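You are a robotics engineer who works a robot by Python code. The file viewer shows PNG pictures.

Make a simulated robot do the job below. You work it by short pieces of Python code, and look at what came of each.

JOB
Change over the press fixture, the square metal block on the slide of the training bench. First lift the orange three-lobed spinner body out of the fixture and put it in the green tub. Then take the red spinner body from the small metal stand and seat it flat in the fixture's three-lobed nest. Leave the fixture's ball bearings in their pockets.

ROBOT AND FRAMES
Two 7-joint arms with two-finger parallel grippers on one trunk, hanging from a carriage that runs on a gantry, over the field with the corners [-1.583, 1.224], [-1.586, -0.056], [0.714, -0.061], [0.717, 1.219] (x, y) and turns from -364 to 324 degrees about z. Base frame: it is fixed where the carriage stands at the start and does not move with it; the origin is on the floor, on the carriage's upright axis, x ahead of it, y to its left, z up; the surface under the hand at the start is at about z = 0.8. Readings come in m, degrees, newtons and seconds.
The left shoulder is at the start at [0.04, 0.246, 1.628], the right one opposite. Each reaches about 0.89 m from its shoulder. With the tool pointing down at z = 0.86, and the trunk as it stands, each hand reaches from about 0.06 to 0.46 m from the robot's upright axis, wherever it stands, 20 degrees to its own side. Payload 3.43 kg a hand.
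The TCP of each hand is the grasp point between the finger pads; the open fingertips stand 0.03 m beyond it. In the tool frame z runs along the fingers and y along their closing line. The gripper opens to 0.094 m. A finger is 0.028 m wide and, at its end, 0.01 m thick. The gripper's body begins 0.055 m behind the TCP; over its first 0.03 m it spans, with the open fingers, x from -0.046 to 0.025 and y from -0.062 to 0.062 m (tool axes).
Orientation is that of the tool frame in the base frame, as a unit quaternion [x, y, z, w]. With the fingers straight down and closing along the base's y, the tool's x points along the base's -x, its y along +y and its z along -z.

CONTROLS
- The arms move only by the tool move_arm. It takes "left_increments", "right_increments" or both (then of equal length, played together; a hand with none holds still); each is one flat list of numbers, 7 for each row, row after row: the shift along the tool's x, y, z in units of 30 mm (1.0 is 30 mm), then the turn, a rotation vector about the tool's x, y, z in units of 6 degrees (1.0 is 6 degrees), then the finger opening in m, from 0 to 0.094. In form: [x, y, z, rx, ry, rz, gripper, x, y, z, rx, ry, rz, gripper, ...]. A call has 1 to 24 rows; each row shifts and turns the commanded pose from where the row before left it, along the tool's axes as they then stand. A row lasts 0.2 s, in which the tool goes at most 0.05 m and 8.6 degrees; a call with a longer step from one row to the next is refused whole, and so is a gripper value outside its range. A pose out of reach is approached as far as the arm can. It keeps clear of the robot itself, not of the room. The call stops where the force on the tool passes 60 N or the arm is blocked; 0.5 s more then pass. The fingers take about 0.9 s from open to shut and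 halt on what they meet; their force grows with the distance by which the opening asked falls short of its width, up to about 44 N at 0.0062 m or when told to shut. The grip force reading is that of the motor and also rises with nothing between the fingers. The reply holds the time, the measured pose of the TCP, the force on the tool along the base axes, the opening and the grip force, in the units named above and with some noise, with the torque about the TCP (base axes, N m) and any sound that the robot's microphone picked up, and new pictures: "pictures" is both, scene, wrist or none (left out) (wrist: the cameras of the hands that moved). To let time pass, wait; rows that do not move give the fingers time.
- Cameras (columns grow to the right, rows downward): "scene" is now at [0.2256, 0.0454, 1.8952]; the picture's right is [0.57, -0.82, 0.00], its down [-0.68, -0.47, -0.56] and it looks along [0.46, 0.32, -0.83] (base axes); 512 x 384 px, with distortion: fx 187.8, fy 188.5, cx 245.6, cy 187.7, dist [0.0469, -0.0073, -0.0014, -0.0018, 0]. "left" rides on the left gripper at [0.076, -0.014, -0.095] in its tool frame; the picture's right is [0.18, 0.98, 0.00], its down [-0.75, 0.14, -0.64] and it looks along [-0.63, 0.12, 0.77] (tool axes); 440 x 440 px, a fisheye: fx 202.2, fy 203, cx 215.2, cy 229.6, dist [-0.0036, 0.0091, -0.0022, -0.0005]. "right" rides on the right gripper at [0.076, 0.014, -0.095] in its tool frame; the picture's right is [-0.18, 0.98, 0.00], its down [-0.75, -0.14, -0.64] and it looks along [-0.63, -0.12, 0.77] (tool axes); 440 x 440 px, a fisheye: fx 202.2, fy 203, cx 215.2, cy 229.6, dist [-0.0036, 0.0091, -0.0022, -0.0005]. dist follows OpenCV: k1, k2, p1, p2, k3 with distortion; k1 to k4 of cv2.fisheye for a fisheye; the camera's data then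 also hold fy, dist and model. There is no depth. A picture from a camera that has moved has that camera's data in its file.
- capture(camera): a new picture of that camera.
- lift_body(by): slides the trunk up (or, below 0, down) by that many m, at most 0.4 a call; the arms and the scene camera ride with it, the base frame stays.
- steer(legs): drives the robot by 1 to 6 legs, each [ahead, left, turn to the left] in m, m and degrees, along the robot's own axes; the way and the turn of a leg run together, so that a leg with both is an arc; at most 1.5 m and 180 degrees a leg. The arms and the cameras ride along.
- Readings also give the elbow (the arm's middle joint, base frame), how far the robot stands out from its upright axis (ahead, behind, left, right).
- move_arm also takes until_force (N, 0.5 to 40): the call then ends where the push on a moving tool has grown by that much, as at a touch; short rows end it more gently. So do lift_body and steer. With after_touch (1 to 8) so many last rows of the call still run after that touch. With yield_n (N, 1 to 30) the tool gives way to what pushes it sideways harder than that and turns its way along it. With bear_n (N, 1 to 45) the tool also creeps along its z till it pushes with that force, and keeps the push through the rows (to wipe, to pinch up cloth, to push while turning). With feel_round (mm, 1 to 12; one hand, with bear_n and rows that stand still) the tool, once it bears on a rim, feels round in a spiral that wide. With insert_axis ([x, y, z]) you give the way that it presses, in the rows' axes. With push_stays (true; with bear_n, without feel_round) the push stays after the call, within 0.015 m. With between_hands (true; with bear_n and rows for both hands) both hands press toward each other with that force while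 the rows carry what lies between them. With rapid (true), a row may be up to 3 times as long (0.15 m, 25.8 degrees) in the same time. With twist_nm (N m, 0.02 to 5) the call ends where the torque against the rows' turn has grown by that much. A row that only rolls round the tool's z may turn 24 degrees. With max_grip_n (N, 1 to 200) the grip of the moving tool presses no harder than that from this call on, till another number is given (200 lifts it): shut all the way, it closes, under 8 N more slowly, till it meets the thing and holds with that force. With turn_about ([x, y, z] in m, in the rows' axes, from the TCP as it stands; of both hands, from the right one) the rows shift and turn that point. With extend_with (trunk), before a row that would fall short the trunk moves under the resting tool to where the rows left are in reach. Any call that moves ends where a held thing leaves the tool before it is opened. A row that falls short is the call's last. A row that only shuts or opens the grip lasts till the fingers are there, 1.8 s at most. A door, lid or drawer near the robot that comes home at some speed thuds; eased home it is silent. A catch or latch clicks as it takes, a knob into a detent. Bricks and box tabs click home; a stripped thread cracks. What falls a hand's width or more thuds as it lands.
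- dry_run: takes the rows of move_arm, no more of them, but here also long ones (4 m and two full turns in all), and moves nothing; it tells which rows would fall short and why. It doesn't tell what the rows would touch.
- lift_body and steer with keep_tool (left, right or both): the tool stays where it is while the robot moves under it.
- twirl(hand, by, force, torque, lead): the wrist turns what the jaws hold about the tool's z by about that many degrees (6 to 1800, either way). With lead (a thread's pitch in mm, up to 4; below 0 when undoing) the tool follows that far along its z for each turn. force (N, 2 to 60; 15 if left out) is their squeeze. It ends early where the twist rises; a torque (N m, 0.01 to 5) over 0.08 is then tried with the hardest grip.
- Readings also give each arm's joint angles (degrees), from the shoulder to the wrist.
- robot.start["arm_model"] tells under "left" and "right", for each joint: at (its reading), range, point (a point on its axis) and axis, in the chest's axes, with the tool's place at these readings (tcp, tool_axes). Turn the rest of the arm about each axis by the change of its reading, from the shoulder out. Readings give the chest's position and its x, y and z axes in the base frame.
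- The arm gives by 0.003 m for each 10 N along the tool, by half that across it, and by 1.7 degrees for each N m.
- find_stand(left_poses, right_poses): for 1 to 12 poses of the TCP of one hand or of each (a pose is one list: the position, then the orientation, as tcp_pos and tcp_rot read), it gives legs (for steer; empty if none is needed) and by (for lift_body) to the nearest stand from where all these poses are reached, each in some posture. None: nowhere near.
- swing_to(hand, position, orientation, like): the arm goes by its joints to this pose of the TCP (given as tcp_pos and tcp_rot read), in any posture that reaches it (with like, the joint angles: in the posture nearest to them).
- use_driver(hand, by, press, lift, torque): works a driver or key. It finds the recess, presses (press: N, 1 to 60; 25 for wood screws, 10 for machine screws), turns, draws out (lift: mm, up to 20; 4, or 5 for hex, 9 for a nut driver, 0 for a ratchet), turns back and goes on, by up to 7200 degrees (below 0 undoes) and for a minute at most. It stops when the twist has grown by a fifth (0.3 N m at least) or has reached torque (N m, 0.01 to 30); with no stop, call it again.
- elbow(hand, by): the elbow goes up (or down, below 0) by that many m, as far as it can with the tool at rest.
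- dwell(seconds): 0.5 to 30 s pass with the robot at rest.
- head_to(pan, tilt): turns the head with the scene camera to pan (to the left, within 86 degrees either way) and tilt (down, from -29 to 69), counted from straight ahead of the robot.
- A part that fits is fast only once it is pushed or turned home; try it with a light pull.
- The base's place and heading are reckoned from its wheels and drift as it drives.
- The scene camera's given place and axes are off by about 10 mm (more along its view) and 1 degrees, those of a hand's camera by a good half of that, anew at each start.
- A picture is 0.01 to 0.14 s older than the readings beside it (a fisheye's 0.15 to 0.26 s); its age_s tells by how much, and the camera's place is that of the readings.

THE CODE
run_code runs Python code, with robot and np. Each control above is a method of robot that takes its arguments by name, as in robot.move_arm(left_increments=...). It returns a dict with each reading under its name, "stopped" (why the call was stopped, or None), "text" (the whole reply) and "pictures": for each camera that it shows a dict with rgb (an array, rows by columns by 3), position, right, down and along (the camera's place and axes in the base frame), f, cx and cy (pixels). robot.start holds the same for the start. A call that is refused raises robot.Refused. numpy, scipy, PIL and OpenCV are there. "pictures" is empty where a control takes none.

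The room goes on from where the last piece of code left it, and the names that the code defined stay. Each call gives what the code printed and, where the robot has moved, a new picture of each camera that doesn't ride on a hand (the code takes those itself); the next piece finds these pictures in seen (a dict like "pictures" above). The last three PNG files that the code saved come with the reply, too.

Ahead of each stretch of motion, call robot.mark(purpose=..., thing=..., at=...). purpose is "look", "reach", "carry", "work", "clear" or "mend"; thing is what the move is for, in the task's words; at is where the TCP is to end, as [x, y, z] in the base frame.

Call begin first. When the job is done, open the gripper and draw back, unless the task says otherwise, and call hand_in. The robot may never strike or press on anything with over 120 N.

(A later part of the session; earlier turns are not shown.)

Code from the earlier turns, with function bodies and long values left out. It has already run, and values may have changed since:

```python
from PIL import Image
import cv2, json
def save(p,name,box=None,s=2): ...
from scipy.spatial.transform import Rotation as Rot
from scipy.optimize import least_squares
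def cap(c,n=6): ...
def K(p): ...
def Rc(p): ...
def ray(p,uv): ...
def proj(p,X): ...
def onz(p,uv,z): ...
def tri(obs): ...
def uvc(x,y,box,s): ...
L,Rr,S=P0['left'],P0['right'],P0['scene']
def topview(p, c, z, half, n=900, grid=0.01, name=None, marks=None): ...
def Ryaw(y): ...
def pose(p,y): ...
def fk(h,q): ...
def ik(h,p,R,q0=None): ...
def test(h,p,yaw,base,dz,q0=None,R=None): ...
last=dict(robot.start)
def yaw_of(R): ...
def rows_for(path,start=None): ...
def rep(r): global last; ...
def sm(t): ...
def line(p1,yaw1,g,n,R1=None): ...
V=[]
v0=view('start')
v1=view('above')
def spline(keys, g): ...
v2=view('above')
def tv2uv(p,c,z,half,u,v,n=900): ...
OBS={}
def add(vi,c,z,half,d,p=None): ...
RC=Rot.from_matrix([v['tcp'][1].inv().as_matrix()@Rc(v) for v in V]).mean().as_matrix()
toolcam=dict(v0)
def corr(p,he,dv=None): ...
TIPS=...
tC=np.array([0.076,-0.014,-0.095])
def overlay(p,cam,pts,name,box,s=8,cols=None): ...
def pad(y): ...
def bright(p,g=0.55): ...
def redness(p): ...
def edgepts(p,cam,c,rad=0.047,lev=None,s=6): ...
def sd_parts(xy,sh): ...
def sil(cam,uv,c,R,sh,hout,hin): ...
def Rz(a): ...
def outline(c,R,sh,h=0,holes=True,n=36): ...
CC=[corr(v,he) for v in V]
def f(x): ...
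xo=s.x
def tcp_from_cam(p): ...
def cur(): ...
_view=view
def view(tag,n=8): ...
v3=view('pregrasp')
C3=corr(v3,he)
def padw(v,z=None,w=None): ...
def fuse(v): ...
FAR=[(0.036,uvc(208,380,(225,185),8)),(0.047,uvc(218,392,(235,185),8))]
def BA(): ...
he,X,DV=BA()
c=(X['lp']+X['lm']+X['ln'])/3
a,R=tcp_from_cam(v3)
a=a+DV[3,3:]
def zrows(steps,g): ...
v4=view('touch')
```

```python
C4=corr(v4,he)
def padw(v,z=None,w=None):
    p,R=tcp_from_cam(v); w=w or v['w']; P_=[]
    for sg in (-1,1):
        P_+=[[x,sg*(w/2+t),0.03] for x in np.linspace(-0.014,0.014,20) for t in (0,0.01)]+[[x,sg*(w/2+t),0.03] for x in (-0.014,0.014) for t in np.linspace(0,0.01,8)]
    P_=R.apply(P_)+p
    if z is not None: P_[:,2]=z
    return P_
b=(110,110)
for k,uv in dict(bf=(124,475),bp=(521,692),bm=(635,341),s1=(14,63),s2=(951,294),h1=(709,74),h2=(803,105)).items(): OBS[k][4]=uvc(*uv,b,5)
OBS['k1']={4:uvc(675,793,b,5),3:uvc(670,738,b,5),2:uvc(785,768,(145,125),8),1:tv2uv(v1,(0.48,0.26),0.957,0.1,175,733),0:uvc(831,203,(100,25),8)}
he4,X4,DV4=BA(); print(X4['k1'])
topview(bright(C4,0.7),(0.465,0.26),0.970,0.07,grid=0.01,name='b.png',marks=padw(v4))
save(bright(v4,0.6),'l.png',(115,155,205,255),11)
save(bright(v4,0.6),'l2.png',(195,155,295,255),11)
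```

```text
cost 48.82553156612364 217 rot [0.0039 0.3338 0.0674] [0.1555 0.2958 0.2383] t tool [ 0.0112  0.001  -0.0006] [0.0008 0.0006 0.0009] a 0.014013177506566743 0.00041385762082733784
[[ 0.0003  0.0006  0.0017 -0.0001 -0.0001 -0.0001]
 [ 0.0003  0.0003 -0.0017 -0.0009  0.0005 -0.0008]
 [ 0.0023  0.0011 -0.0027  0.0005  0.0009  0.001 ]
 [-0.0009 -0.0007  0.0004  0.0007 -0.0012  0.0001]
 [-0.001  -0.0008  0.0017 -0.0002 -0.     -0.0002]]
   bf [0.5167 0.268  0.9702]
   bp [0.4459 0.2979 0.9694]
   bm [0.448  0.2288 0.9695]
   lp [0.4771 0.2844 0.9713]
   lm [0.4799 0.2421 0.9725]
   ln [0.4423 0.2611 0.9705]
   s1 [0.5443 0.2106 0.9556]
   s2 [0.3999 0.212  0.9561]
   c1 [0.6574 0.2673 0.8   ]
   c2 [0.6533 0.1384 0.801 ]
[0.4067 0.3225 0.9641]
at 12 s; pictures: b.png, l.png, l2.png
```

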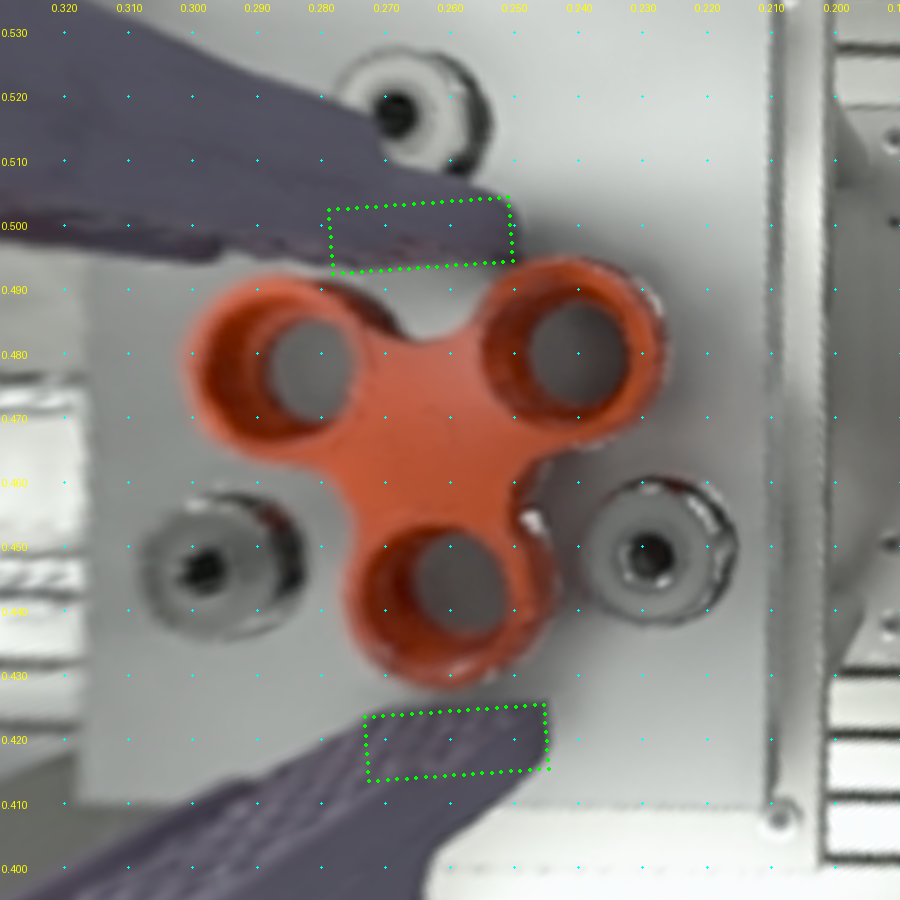

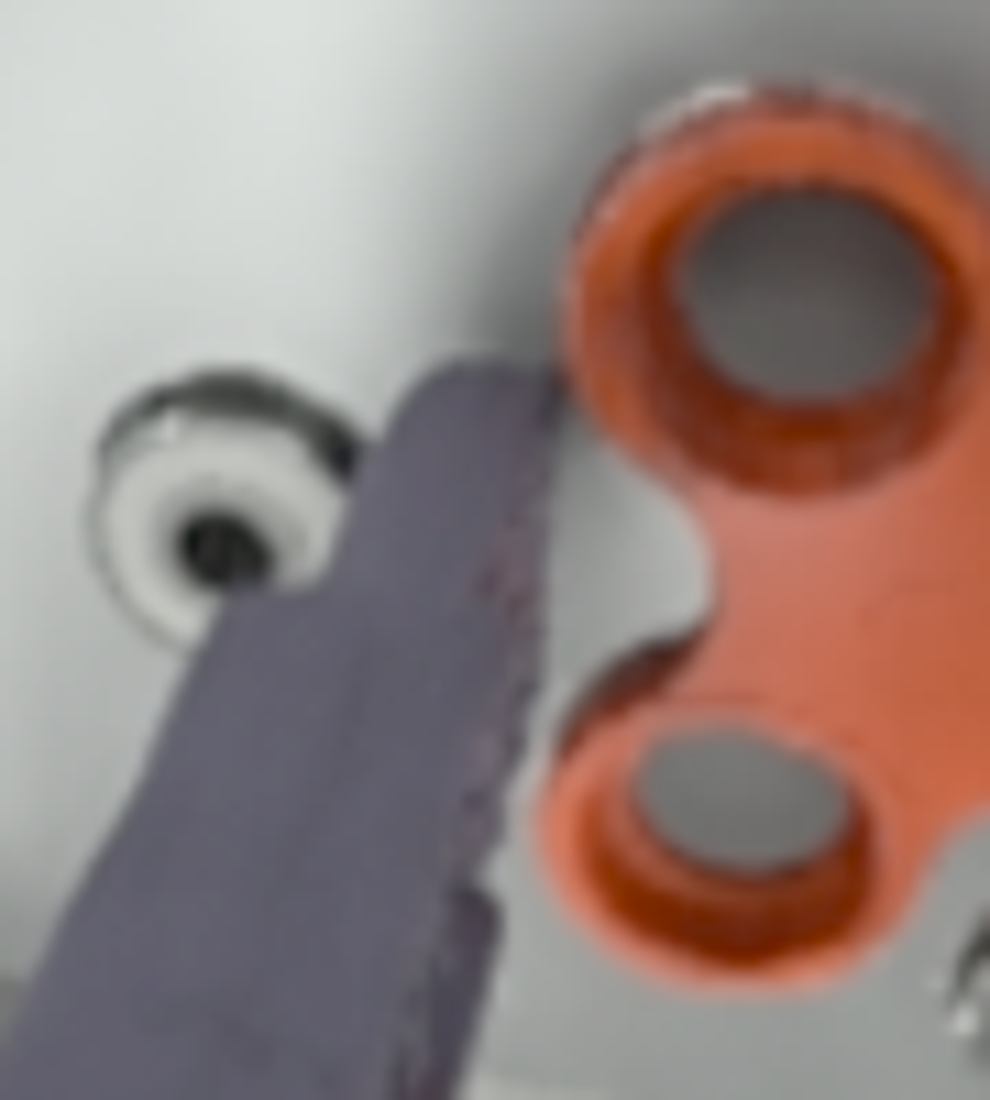

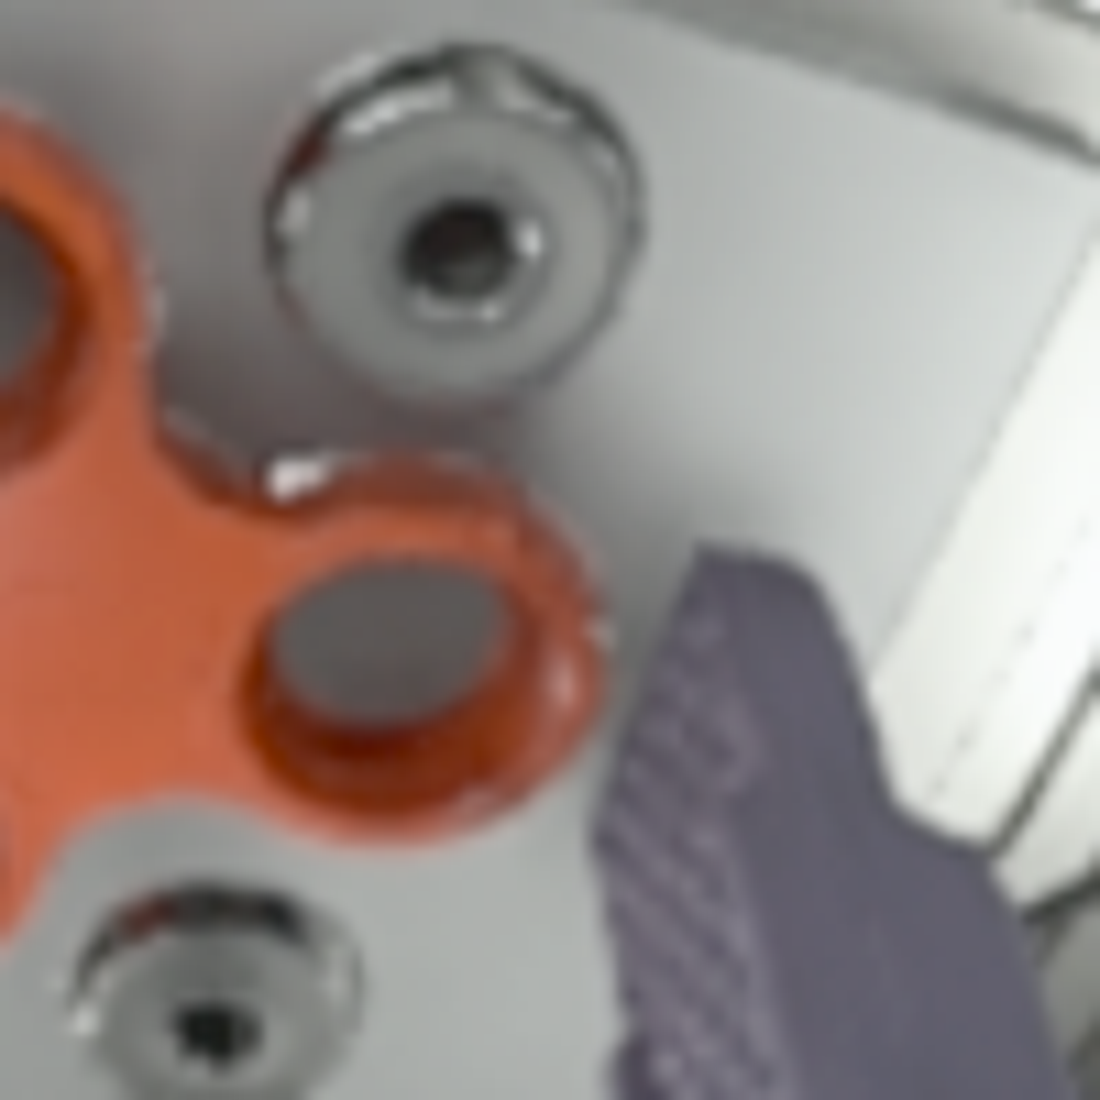

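```python
r=rep(robot.move_arm(left_increments=zrows([0.8,0.7,0,0],0.069)))
print(r['text'])
```

```text
stopped: None | t 12.7 tcp [0.4608 0.2617 1.0006] ypr [93.97  0.    0.  ] F [-1.5, -2.3, 4.3] T [-0.04, -0.16, -0.01] w 0.069 gf 0.1 
  q [7.7, -2.4, 2.8, 70.4, 12.8, -77.7, 78.9] elbow [0.117, 0.2361, 1.2951] base [-0.0003, 0.0026, 0.1] chest [0.0007, 0.0008, 1.6266] rtcp [0.6286, -0.128, 1.2509]
{'left_mean force': [-0.81, -1.15, 4.94], 'right_mean force': [0.1, 0.25, -0.11], "left joints allow a turn about the tool's z of": [360.0, -70.0], 'stops so far': '1, the hardest at 65 N'}
time_s: 12.7
left_tcp_pos: [0.4608, 0.2617, 1.0006]
left_tcp_rot: [0.731, -0.682, 0.0, 0.0]
left_ft_force: [-1.5, -2.3, 4.3]
left_mean force: [-0.81, -1.15, 4.94]
left_wrist_torque: [-0.04, -0.16, -0.01]
left_gripper_width: 0.069
left_grip_force: 0.1
left_joint angles: [7.7, -2.4, 2.8, 70.4, 12.8, -77.7, 78.9]
left_elbow: [0.117, 0.2361, 1.2951]
right_tcp_pos: [0.6286, -0.128, 1.2509]
right_tcp_rot: [0.0, 1.0, 0.0, -0.001]
right_ft_force: [-0.2, 0.2, 0.2]
right_mean force: [0.1, 0.25, -0.11]
right_wrist_torque: [0.01, 0.01, 0.0]
right_gripper_width: 0.094
right_grip_force: 0.0
right_joint angles: [39.3, -7.0, -9.2, 63.8, 2.0, -103.6, 9.6]
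right_elbow: [0.2754, -0.1995, 1.3858]
left joints allow a turn about the tool's z of: [360.0, -70.0]
trunk travel left (down, up): [-0.78, 0.001]
robot x, y, heading: [-0.0003, 0.0026, 0.1]
stands out: [0.674, 0.094, 0.308, 0.31]
chest position: [0.0007, 0.0008, 1.6266]
chest axes: [[1.0, 0.0024, 0.0002], [-0.0024, 1.0, -0.0001], [-0.0002, 0.0001, 1.0]]
head pan, tilt: [34.7, 55.8]
stops so far: 1, the hardest at 65 N
at 13 s; pictures: scene
```

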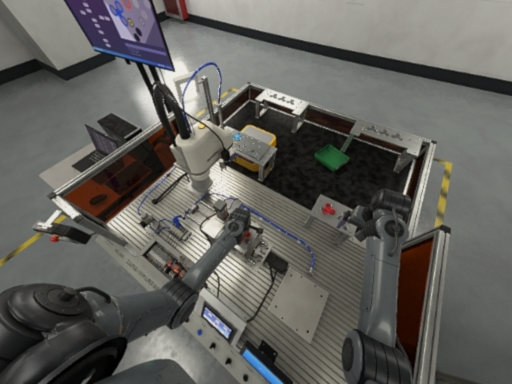

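```python
v5=view('press'); fuse(v5)
CB=[corr(V[i],he4,DV4[i]) for i in range(5)]
def prof(C,z,x0,x1,ys):
    xs=np.linspace(x0,x1,40); X_,Y_=np.meshgrid(xs,ys); uv=proj(C,np.c_[X_.ravel(),Y_.ravel(),np.full(X_.size,z)]).reshape(len(ys),40,2).astype(np.float32)
    return cv2.remap(C['rgb'].astype(np.float32).mean(2),uv[...,0],uv[...,1],cv2.INTER_CUBIC).mean(1)
for z in (0.964,0.967,0.970):
    ys=np.arange(0.314,0.3255,0.0001); o=[]
    for C in CB:
        g=np.abs(np.gradient(prof(C,z,0.415,0.44,ys))); o.append(ys[g.argmax()])
    print(z,np.array(o))
ims=[topview(CB[i],(0.475,0.265),0.967,0.075,n=600,grid=0.01) for i in (0,1,2,4)]
Image.fromarray(np.vstack([np.hstack(ims[:2]),np.hstack(ims[2:])])).save('a.png')
d=np.clip(128+4*(v5['rgb'].astype(int)-v4['rgb']),0,255).astype(np.uint8); save(d,'d.png',(110,110,330,290),5)
```

```text
view 5 press cam std [0. 0. 0.]
  tcp from cam [0.4593 0.2632 0.9999] [93.99  0.05  0.06]
0.964 [0.3228 0.3247 0.324  0.3226 0.3234]
0.967 [0.323  0.3247 0.3219 0.3197 0.3198]
0.97 [0.3233 0.3246 0.3201 0.3168 0.3167]
at 13 s; pictures: a.png, d.png
```

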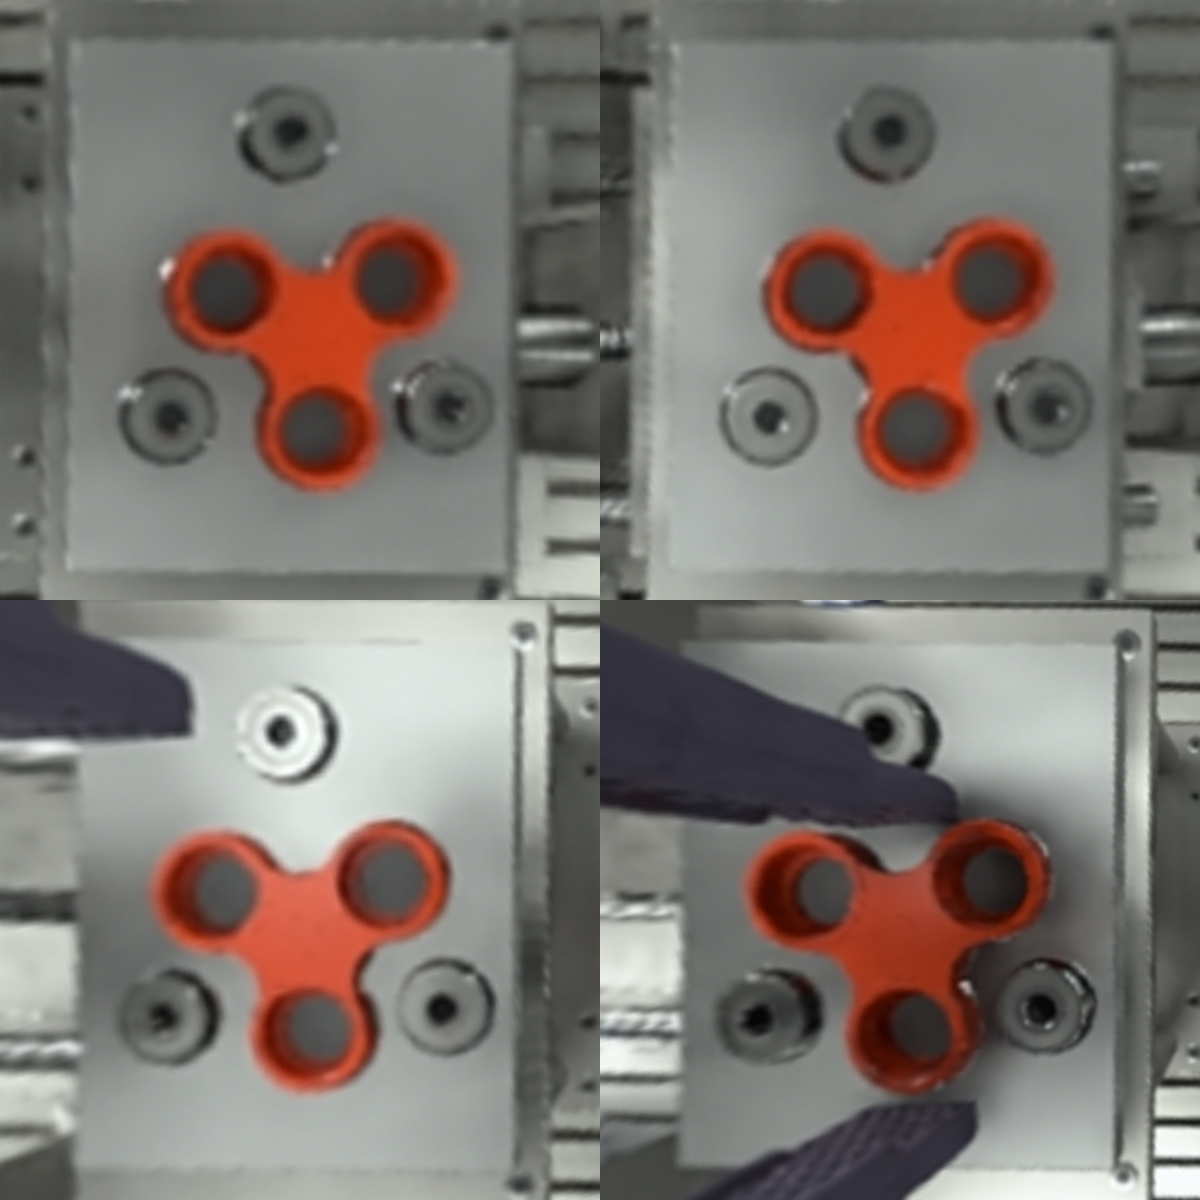

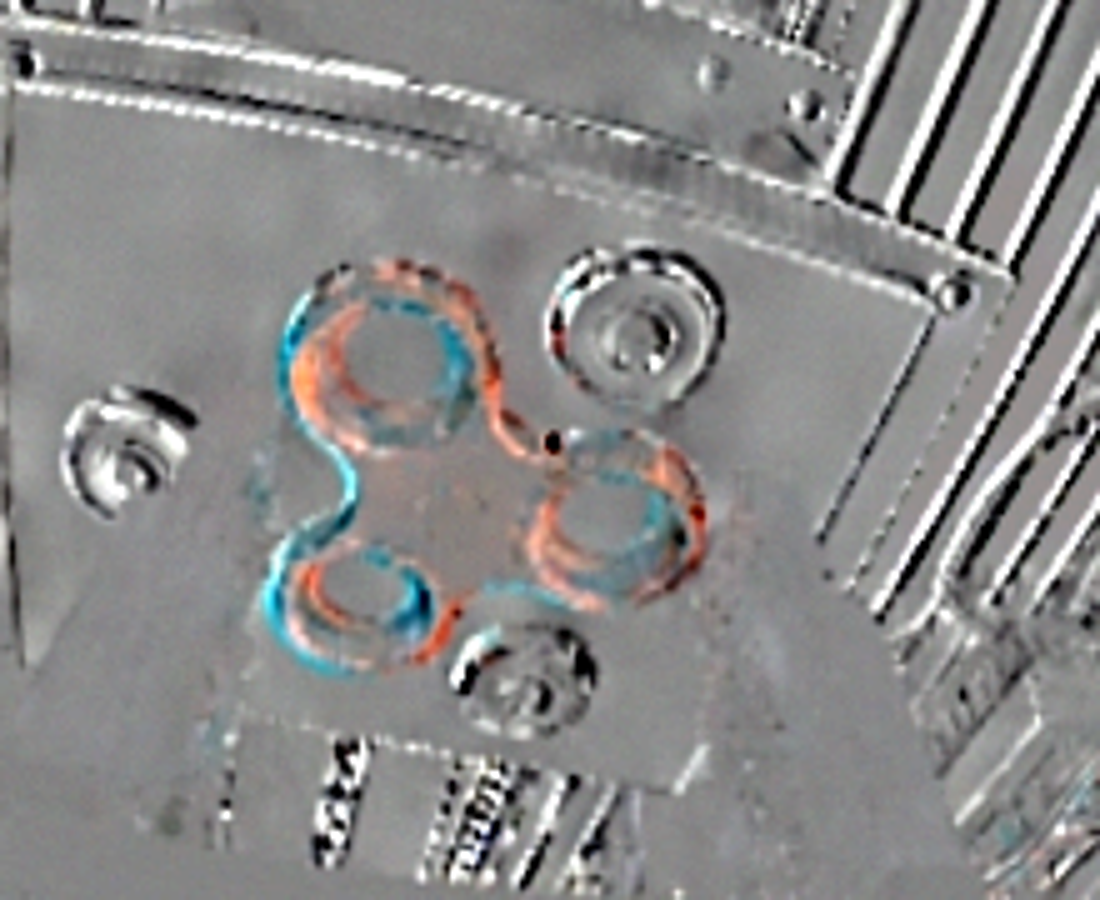

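```python
rep(robot.move_arm(left_increments=[0,0,-2.2/30,0,0,0,0.069, 0,0.4/30,0,0,0,0,0.0658, 0,0,0,0,0,0,0.0658, 0,0,0,0,0,0,0.0658]))
rep(robot.move_arm(left_increments=zrows([1]*9,0.0658),until_force=3))
v6=view('touch2'); fuse(v6)
save(v6,'l.png',(110,110,330,290),5)
```

```text
stopped: None | t 13.6 tcp [0.4596 0.2629 1.0001] ypr [93.97  0.    0.  ] F [-0.2, 0.1, -0.2] T [0.0, -0.02, 0.04] w 0.0659 gf 0.1 
  q [7.5, -2.3, 2.8, 70.6, 12.8, -77.7, 78.9] elbow [0.1154, 0.2334, 1.2934] base [-0.0003, 0.0026, 0.1] chest [0.0006, 0.0008, 1.6265] rtcp [0.6284, -0.1279, 1.251]
{'left_mean force': [-0.04, 0.28, 0.37], 'right_mean force': [-0.06, 0.03, 0.25], "left joints allow a turn about the tool's z of": [360.0, -70.0], 'stops so far': '1, the hardest at 65 N'}
stopped: stopped in row 3 (left hand): the force on the tool changed by as much as was asked; the commanded pose now lies on the row's line, as far along as the tool got | t 14.7 tcp [0.4597 0.2629 1.0001] ypr [93.97  0.    0.  ] F [-0.4, -1.0, -0.2] T [0.02, 0.02, -0.01] w 0.0659 gf 0.0 
  q [7.5, -2.4, 2.8, 70.6, 12.8, -77.7, 78.9] elbow [0.1154, 0.2334, 1.2934] base [-0.0003, 0.0026, 0.1] chest [0.0006, 0.0008, 1.6265] rtcp [0.6284, -0.1279, 1.2509]
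{"left joints allow a turn about the tool's z of": [360.0, -70.0], 'stops so far': '1, the hardest at 65 N', 'stopped in row 3 (left hand)': "the force on the tool changed by as much as was asked; the commanded pose now lies on the row's line, as far along as the tool got"}
view 6 touch2 cam std [0. 0. 0.]
  tcp from cam [0.4567 0.2639 1.0005] [93.94 -0.04  0.04]
at 15 s; pictures: scene, l.png
```

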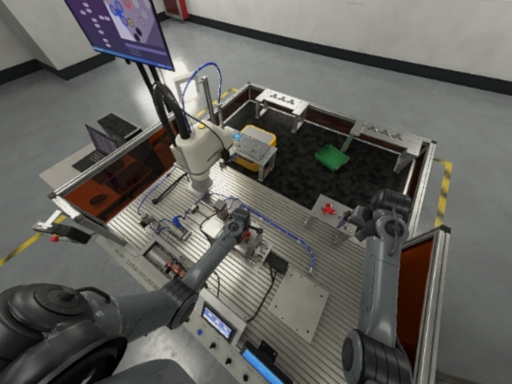

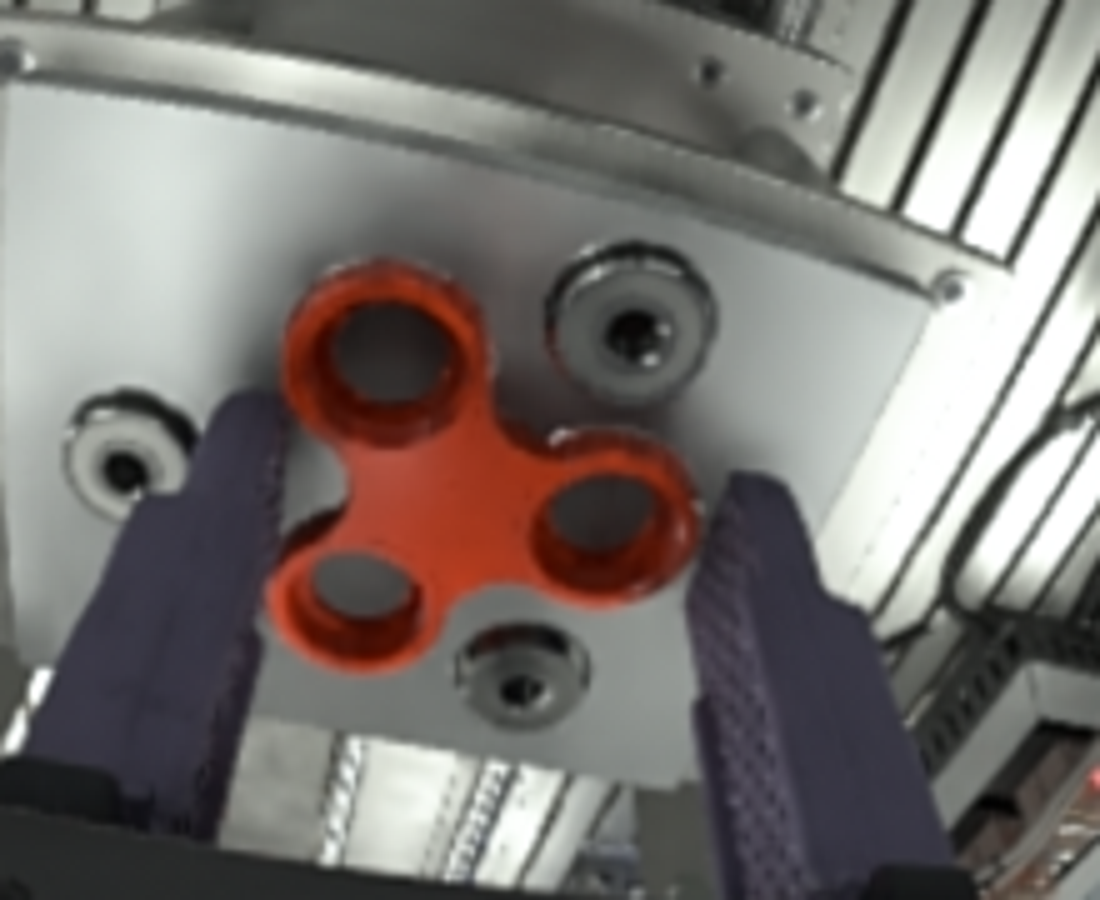

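```python
v6b=cap('left',30); v6['rgb']=v6b['rgb']
save(bright(v6,0.55),'l.png',(115,155,205,255),11)
save(bright(v6,0.55),'l2.png',(195,155,295,255),11)
C6=corr(v6,he4)
topview(bright(C6,0.6),(0.465,0.26),0.9703,0.07,grid=0.01,name='b.png',marks=padw(v6));
```

```text
at 15 s; pictures: l.png, l2.png, b.png
```

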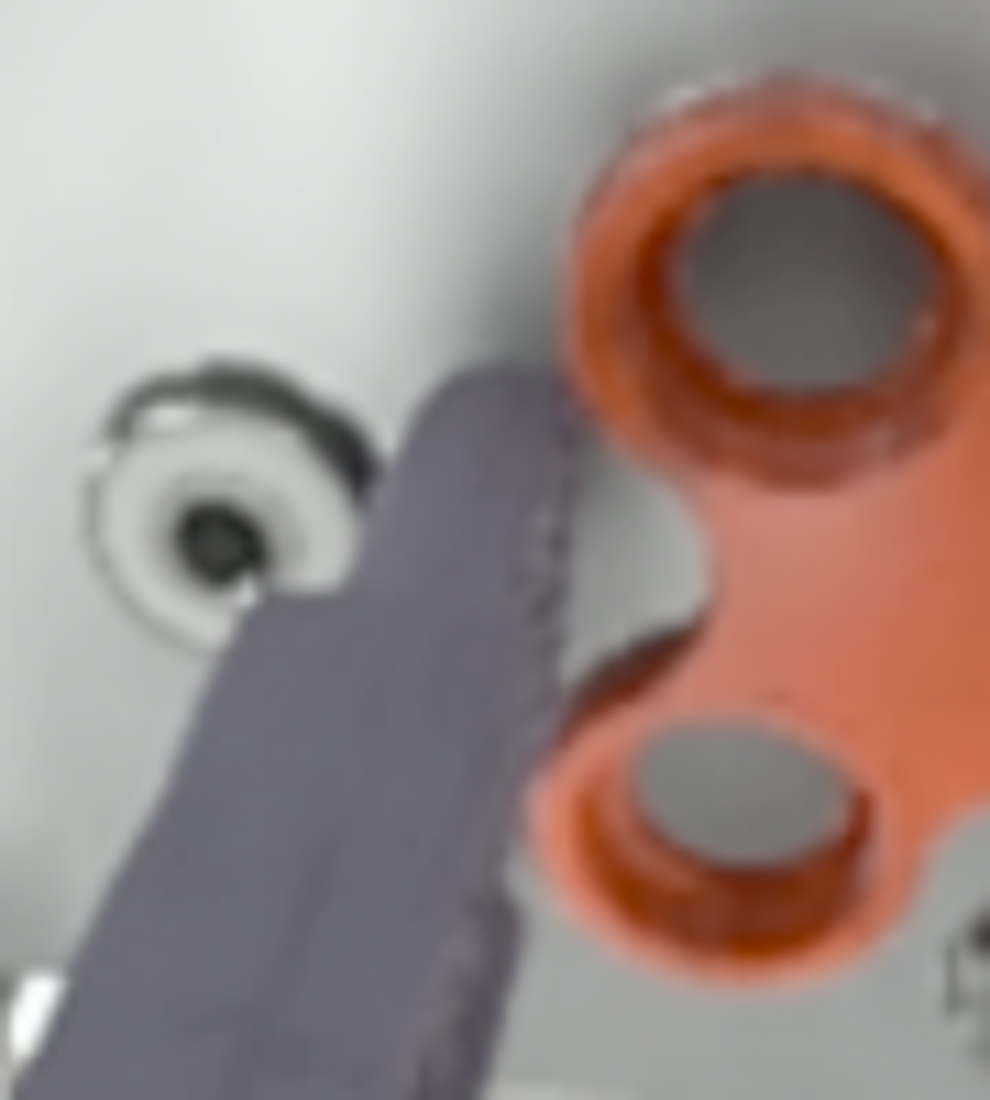

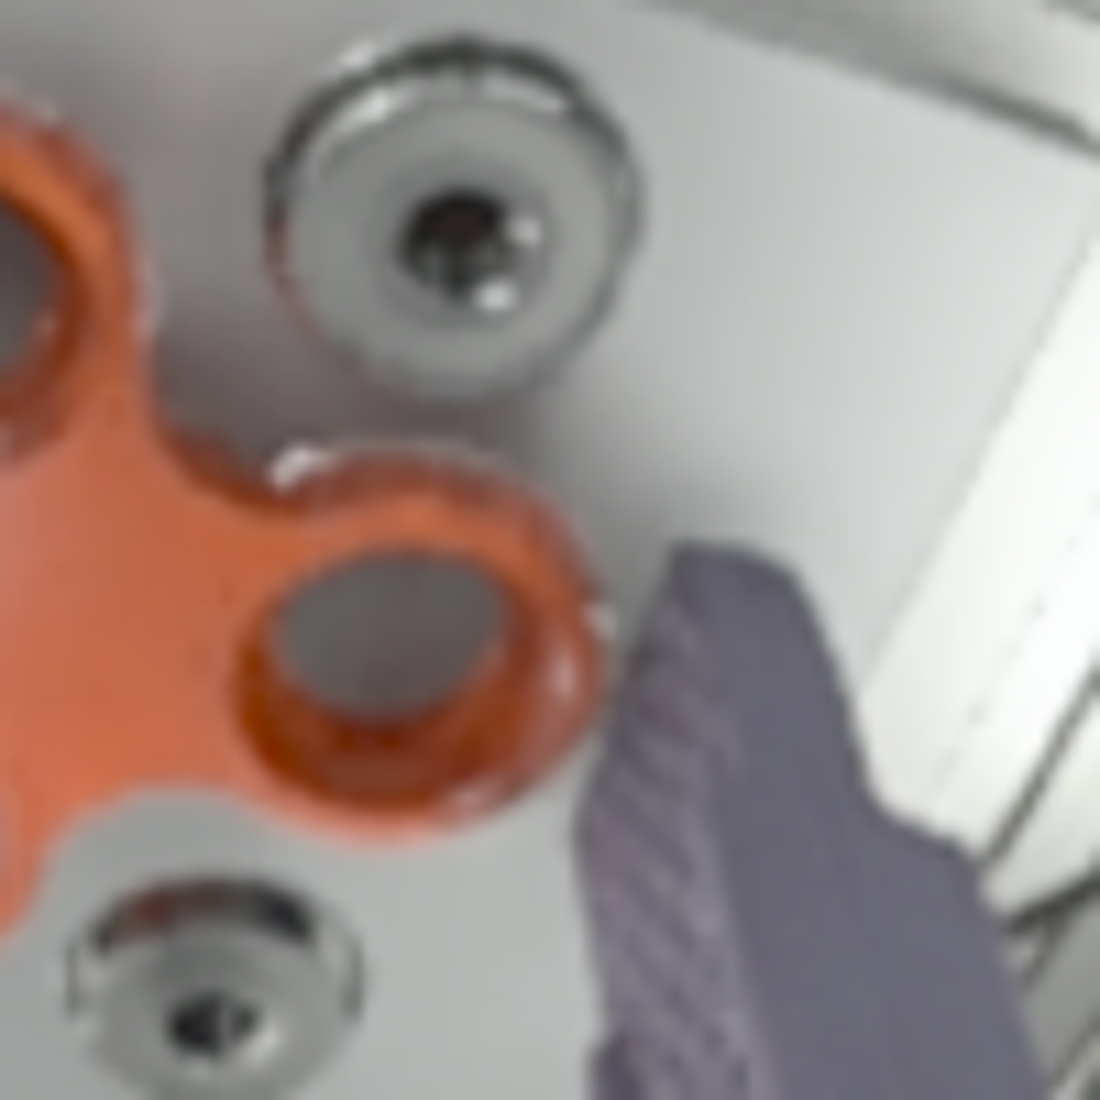

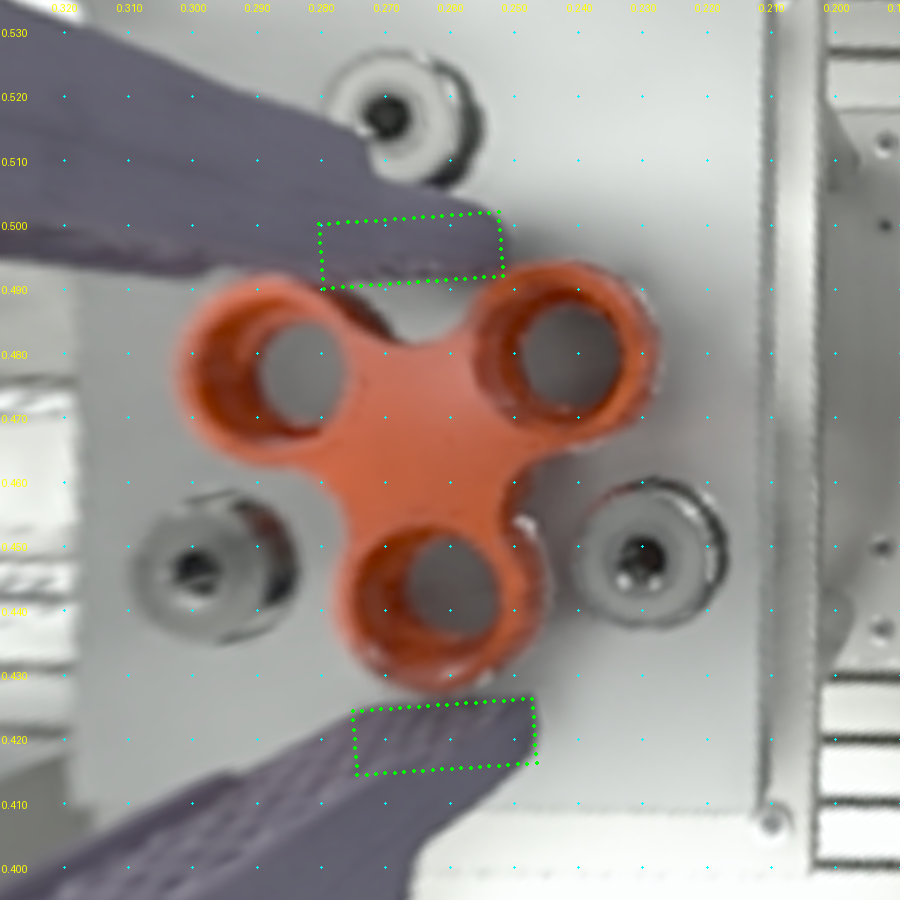

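```python
T=corr(toolcam,he4); res=[]; tiles=[]
for v in (v0,v1,v2,v3,v4,v6):
    for sg in (-1,1):
        ys=sg*(v['w']/2+np.arange(-0.003,0.00301,0.0001)); o=[]
        for x in np.linspace(-0.006,0.010,9):
            uv=proj(T,np.c_[np.full(len(ys),x),ys,np.full(len(ys),0.03)]).astype(np.float32)
            g=cv2.remap(cv2.cvtColor(v['rgb'],cv2.COLOR_RGB2GRAY).astype(np.float32),uv[None,:,0],uv[None,:,1],cv2.INTER_CUBIC)[0]
            d=np.clip(-np.gradient(g),0,None)**2; o.append((d*ys).sum()/d.sum())
        print(v['tag'],v['w'],sg,'edge - nominal mm %.2f +- %.2f'%((np.median(o)*sg-v['w']/2)*1000,np.std(o)*1000)); res.append((sg,v['w'],np.median(o)))
res=np.array(res)
for sg in (-1,1):
    m=res[:,0]==sg; print(sg,np.polyfit(sg*res[m,1]/2,res[m,2],1))
```

```text
start 0.094 -1 edge - nominal mm 0.27 +- 0.30
start 0.094 1 edge - nominal mm -0.99 +- 0.12
above 0.094 -1 edge - nominal mm 0.12 +- 1.23
code23:9: RuntimeWarning: invalid value encountered in scalar divide
  d=np.clip(-np.gradient(g),0,None)**2; o.append((d*ys).sum()/d.sum())
above 0.094 1 edge - nominal mm nan +- nan
above 0.072 -1 edge - nominal mm 0.21 +- 0.19
above 0.072 1 edge - nominal mm -1.76 +- 0.52
pregrasp 0.0691 -1 edge - nominal mm 0.27 +- 0.11
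pregrasp 0.0691 1 edge - nominal mm -0.69 +- 0.09
touch 0.0691 -1 edge - nominal mm 0.10 +- 0.40
touch 0.0691 1 edge - nominal mm -0.95 +- 0.41
touch2 0.0659 -1 edge - nominal mm 0.07 +- 0.67
touch2 0.0659 1 edge - nominal mm -0.77 +- 0.49
-1 [ 1.0036 -0.    ]
1 [nan nan]
at 15 s; pictures: none, as the robot has not moved
```

```python
from scipy.ndimage import map_coordinates, gaussian_filter
def shift(a,b,c,r):
    A=gaussian_filter(a['rgb'].astype(float).mean(2),0.8); B=gaussian_filter(b['rgb'].astype(float).mean(2),0.8)
    yy,xx=np.mgrid[-r:r+1,-r:r+1]; m=xx**2+yy**2<=r*r; xx=xx[m]+c[0]; yy=yy[m]+c[1]
    a0=map_coordinates(A,[yy,xx],order=3)
    s=least_squares(lambda x:map_coordinates(B,[yy+x[1],xx+x[0]],order=3)*x[2]-a0,[0.01,0.01,1],loss='soft_l1',f_scale=3)
    return np.round(s.x[:2],2)
for k,(u,v,r) in dict(bf=(108,455,7),bp=(521,685,10),bm=(635,335,14),lm=(390,365,16),lp=(362,605,12),ln=(610,525,14),s1=(14,66,8),s2=(951,294,8),k1=(668,785,5)).items():
    c=uvc(u,v,(110,110),5); print(k,shift(v4,v5,c,r),shift(v4,v6,c,r))
ims=[np.array(Image.fromarray(bright(v,0.6)['rgb']).crop((115,175,175,225)).resize((600,500),Image.BICUBIC)) for v in (v3,v4,v5,v6)]
Image.fromarray(np.vstack([np.hstack(ims[:2]),np.hstack(ims[2:])])).save('a.png')
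```

```text
bf [ 0.87 -0.27] [-0.22 -0.75]
bp [0.68 0.13] [-0.88 -0.45]
bm [ 0.93 -0.19] [-0.19 -0.82]
lm [0.72 0.05] [-0.51 -1.08]
lp [ 0.69 -0.26] [-0.21 -0.67]
ln [ 0.98 -0.  ] [ 0.24 -0.9 ]
s1 [ 0.84 -0.46] [-0.19 -1.  ]
s2 [ 0.84 -0.09] [ 0.09 -0.86]
k1 [ 0.83 -0.08] [ 0.1  -0.33]
at 15 s; pictures: a.png
```

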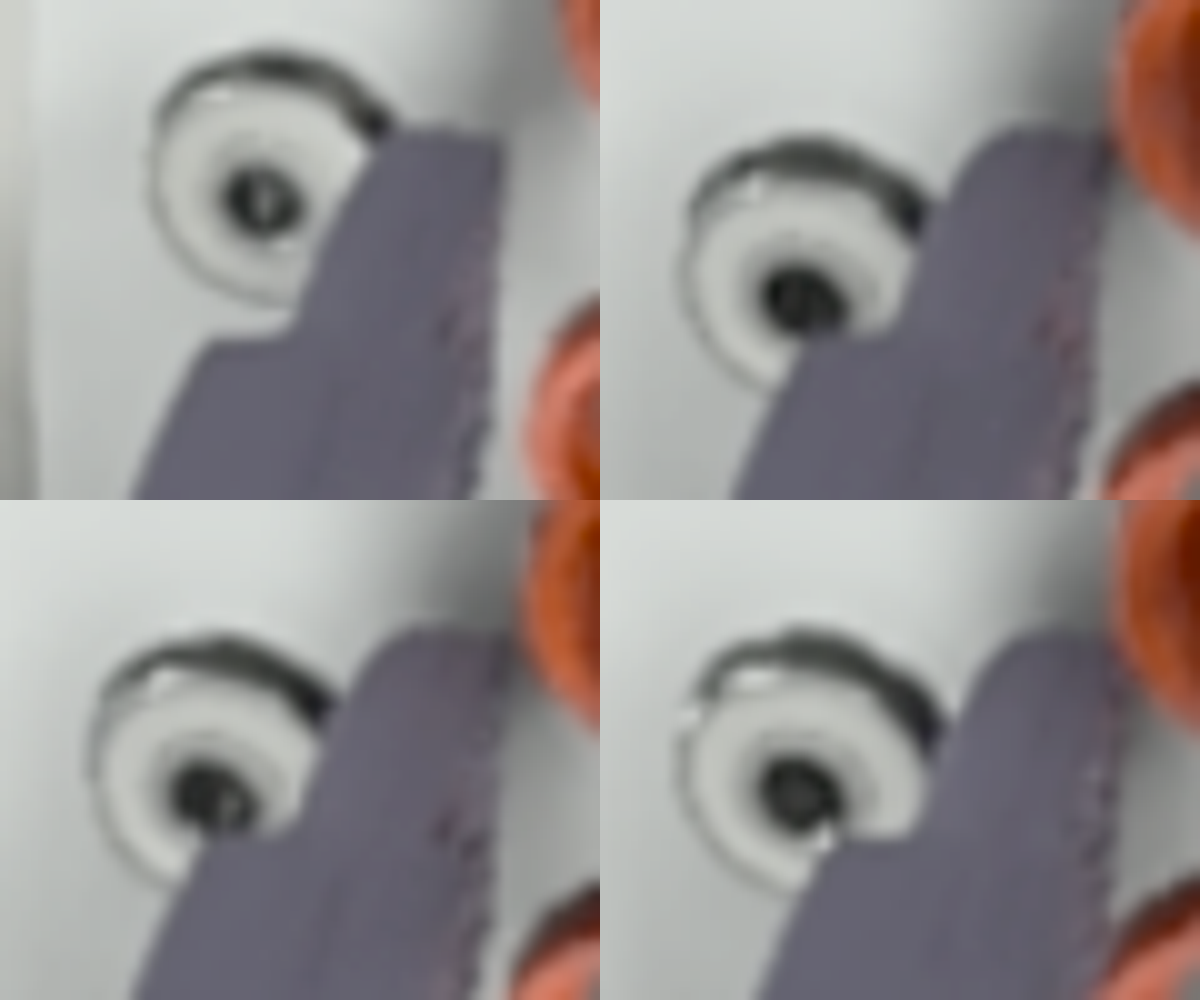

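```python
rep(robot.move_arm(left_increments=zrows([0,0,0],0.056),max_grip_n=20))
v7=view('grip'); fuse(v7)
save(bright(v7,0.7),'l.png',(110,110,330,290),5)
for k,(u,v,r) in dict(bf=(108,455,7),bp=(521,685,10),bm=(635,335,14),lm=(390,365,16),lp=(362,605,12),ln=(610,525,14),s1=(14,66,8),s2=(951,294,8)).items():
    c=uvc(u,v,(110,110),5); print(k,shift(v6,v7,c,r))
```

```text
stopped: None | t 16.1 tcp [0.4598 0.2628 1.0005] ypr [93.97 -0.15 -0.49] F [2.6, 2.5, 0.2] T [0.03, -0.08, -0.01] w 0.0615 gf 21.3 
  q [7.2, -2.3, 2.5, 71.0, 13.0, -77.4, 79.0] elbow [0.1138, 0.2349, 1.2994] base [-0.0003, 0.0026, 0.1] chest [0.0007, 0.0009, 1.6265] rtcp [0.6286, -0.1277, 1.251]
{'left_mean force': [1.26, 0.76, 0.21], 'right_mean force': [0.0, -0.1, 0.21], "left joints allow a turn about the tool's z of": [360.0, -70.0], 'stops so far': '1, the hardest at 65 N'}
view 7 grip cam std [0. 0. 0.]
  tcp from cam [0.4586 0.2638 1.0002] [93.93 -0.22 -0.38]
bf [ 0.72 -0.36]
bp [ 0.45 -0.3 ]
bm [ 0.5  -0.04]
lm [0.42 0.79]
lp [ 1.73 -0.08]
ln [ 0.75 -0.55]
s1 [ 0.82 -0.28]
s2 [0.44 0.12]
at 16 s; pictures: scene, l.png
```

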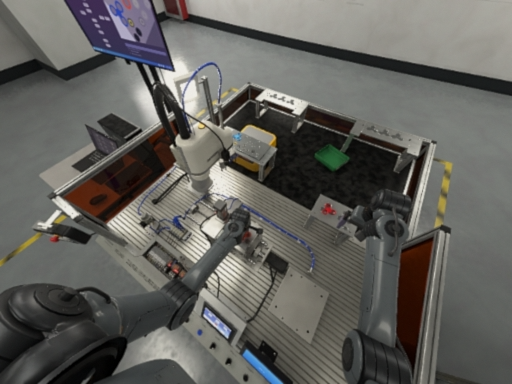

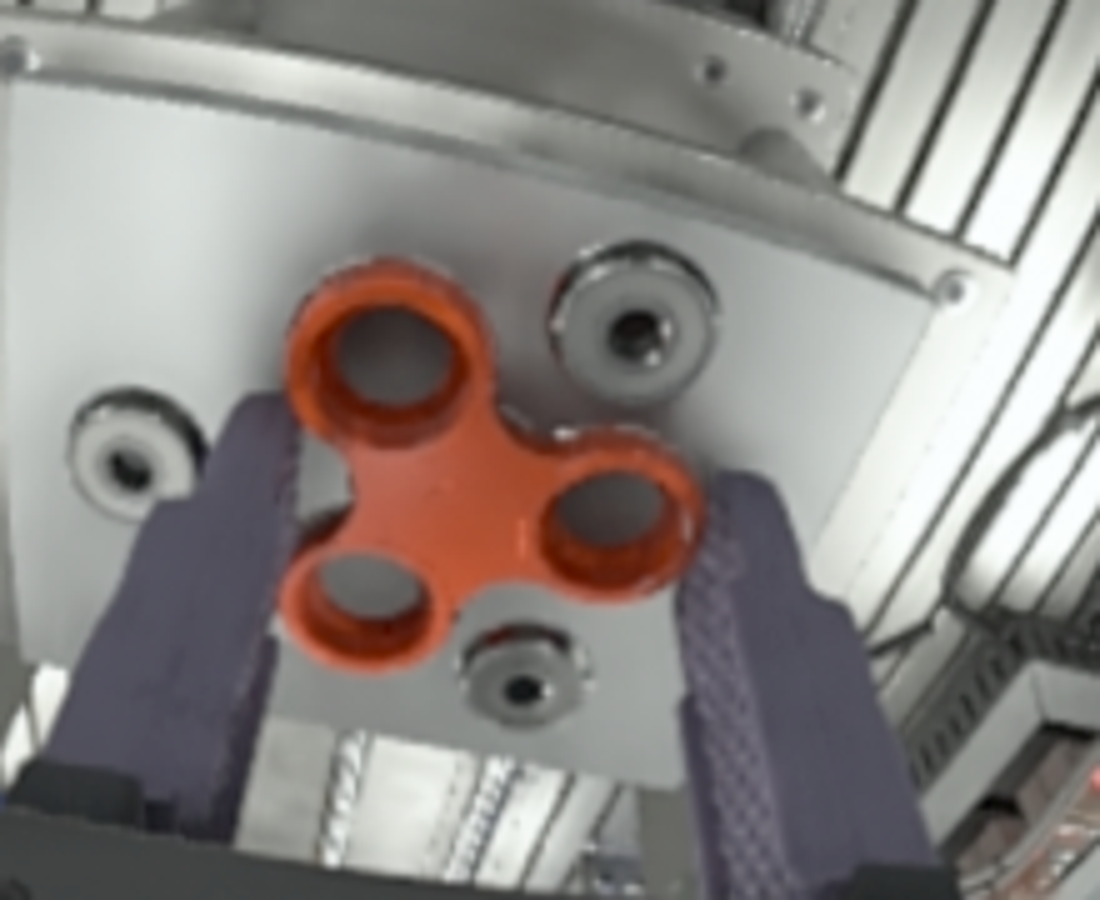

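```python
robot.mark(purpose='carry',thing='orange spinner body',at=[1.39,0.08,0.84])
rep(robot.move_arm(left_increments=zrows([-1,-2,-3,-4,-5,-5,-3],0.056),until_force=12))
v8=view('lifted'); fuse(v8)
save(bright(v8,0.7),'l.png',(110,110,330,290),5)
for k,(u,v,r) in dict(lm=(390,365,16),lp=(362,605,12),ln=(610,525,14)).items():
    c=uvc(u,v,(110,110),5); print(k,shift(v7,v8,c,r))
```

```text
stopped: None | t 17.9 tcp [0.4589 0.2629 1.0218] ypr [93.97 -0.07 -0.25] F [0.4, 0.2, 0.0] T [-0.02, 0.01, 0.03] w 0.0615 gf 21.2 
  q [6.2, -1.8, 1.5, 75.9, 14.0, -81.6, 78.7] elbow [0.1071, 0.24, 1.2916] base [-0.0003, 0.0026, 0.1] chest [0.0005, 0.0008, 1.6265] rtcp [0.6284, -0.1278, 1.2508]
{"left joints allow a turn about the tool's z of": [360.0, -90.0], 'stops so far': '1, the hardest at 65 N'}
view 8 lifted cam std [0. 0. 0.]
  tcp from cam [0.4573 0.2629 1.0224] [94.04 -0.15 -0.22]
lm [-0.08 -0.18]
lp [-0.05  0.87]
ln [-6.16  5.23]
at 18 s; pictures: scene, l.png
```

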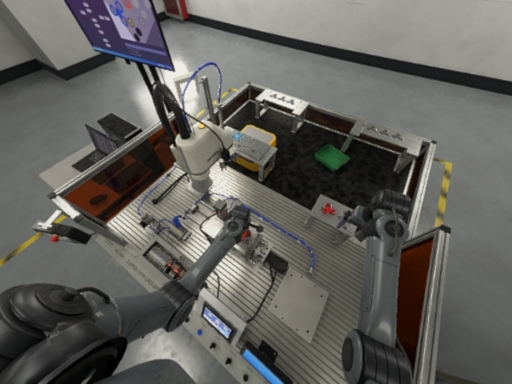

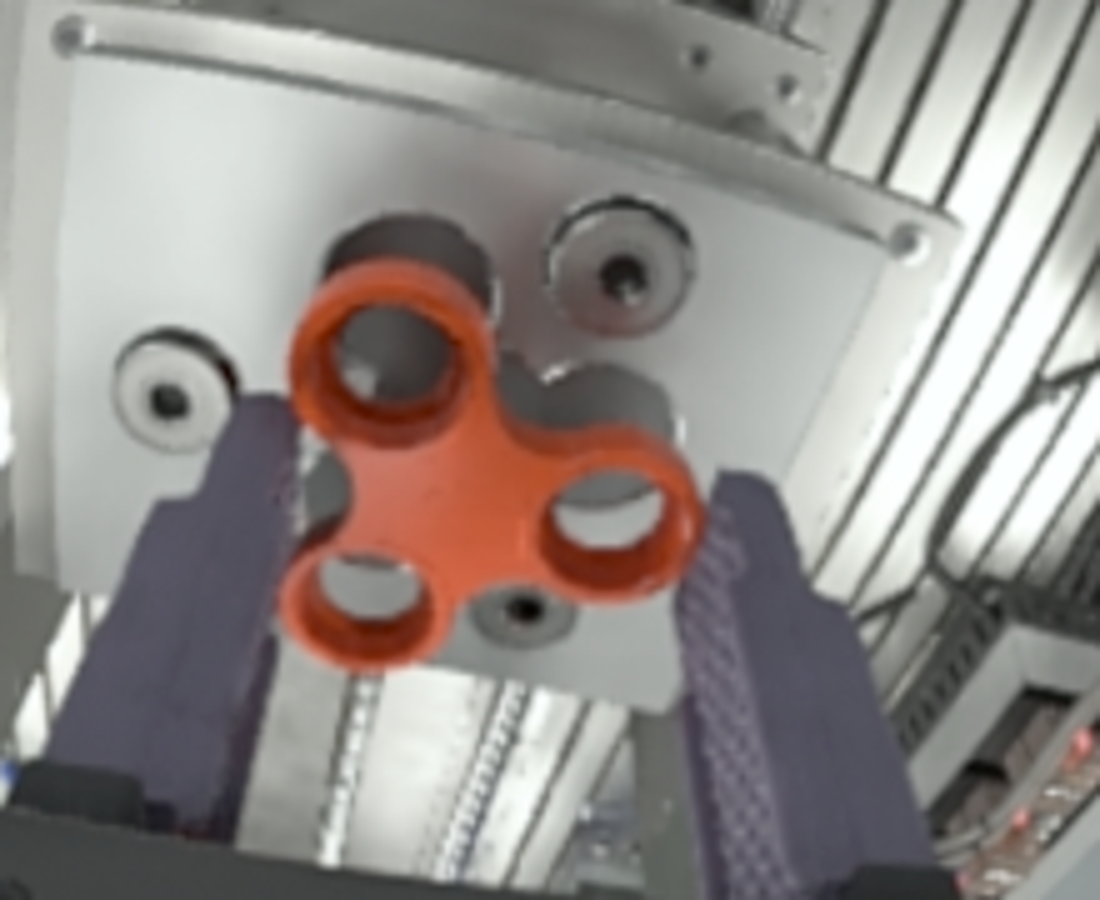

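```python
rep(robot.move_arm(left_increments=rows_for(spline([(4,(0.468,0.258,1.075),94),(9,(0.52,0.245,1.11),94)],0.056))))
v9=view('up'); fuse(v9)
save(v9,'l.png')
topview(corr(v9,he4),(0.47,0.265),0.965,0.08,grid=0.01,name='b.png')
for p,uvs in ((Rr,[(5,152),(45,235),(80,280)]),(S,[(410,240),(445,227)])):
    for z in (1.05,1.12,1.2): print(z,onz(p,uvs,z)[:,:2].ravel())
for dz in (-0.12,-0.15,-0.18): test('left',(1.39,0.08,0.84),54,(0.71,0.10,-40),dz,q0=last['left_joint angles'])
```

```text
stopped: None | t 20.0 tcp [0.5212 0.2452 1.1108] ypr [94.46  0.16  0.17] F [0.6, -0.7, 0.0] T [0.0, 0.03, 0.03] w 0.0615 gf 21.2 
  q [15.6, 0.0, -3.9, 78.1, 17.0, -94.0, 81.1] elbow [0.1607, 0.2442, 1.3083] base [-0.0003, 0.0026, 0.1] chest [0.0006, 0.0008, 1.6265] rtcp [0.6285, -0.1279, 1.2509]
{"left joints allow a turn about the tool's z of": [340.0, -150.0], 'stops so far': '1, the hardest at 65 N'}
view 9 up cam std [0. 0. 0.]
  tcp from cam [0.5181 0.2465 1.1117] [94.52  0.14  0.14]
1.05 [ 0.4957 -0.5752  0.7323 -0.607   0.919  -0.6149]
1.12 [ 0.5089 -0.4674  0.6898 -0.4918  0.8325 -0.4978]
1.2 [ 0.524  -0.3443  0.6411 -0.36    0.7335 -0.3639]
1.05 [ 0.8851 -0.3927  1.0421 -0.5091]
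1.12 [ 0.8305 -0.3565  0.9745 -0.4632]
1.2 [ 0.7681 -0.315   0.8972 -0.4107]
left (1.39, 0.08, 0.84) 54 (0.71, 0.1, -40) -0.12 err 4.8 [ 41.  13.  15.  10.  -0. -52.  74.] elbow [1.13 0.18 1.28]
left (1.39, 0.08, 0.84) 54 (0.71, 0.1, -40) -0.15 err 0.0 [ 31.  10.  17.  33.   1. -66.  74.] elbow [1.09 0.19 1.21]
left (1.39, 0.08, 0.84) 54 (0.71, 0.1, -40) -0.18 err 0.0 [ 27.   9.  18.  45.   3. -73.  72.] elbow [1.07 0.19 1.16]
at 20 s; pictures: scene, l.png, b.png
```

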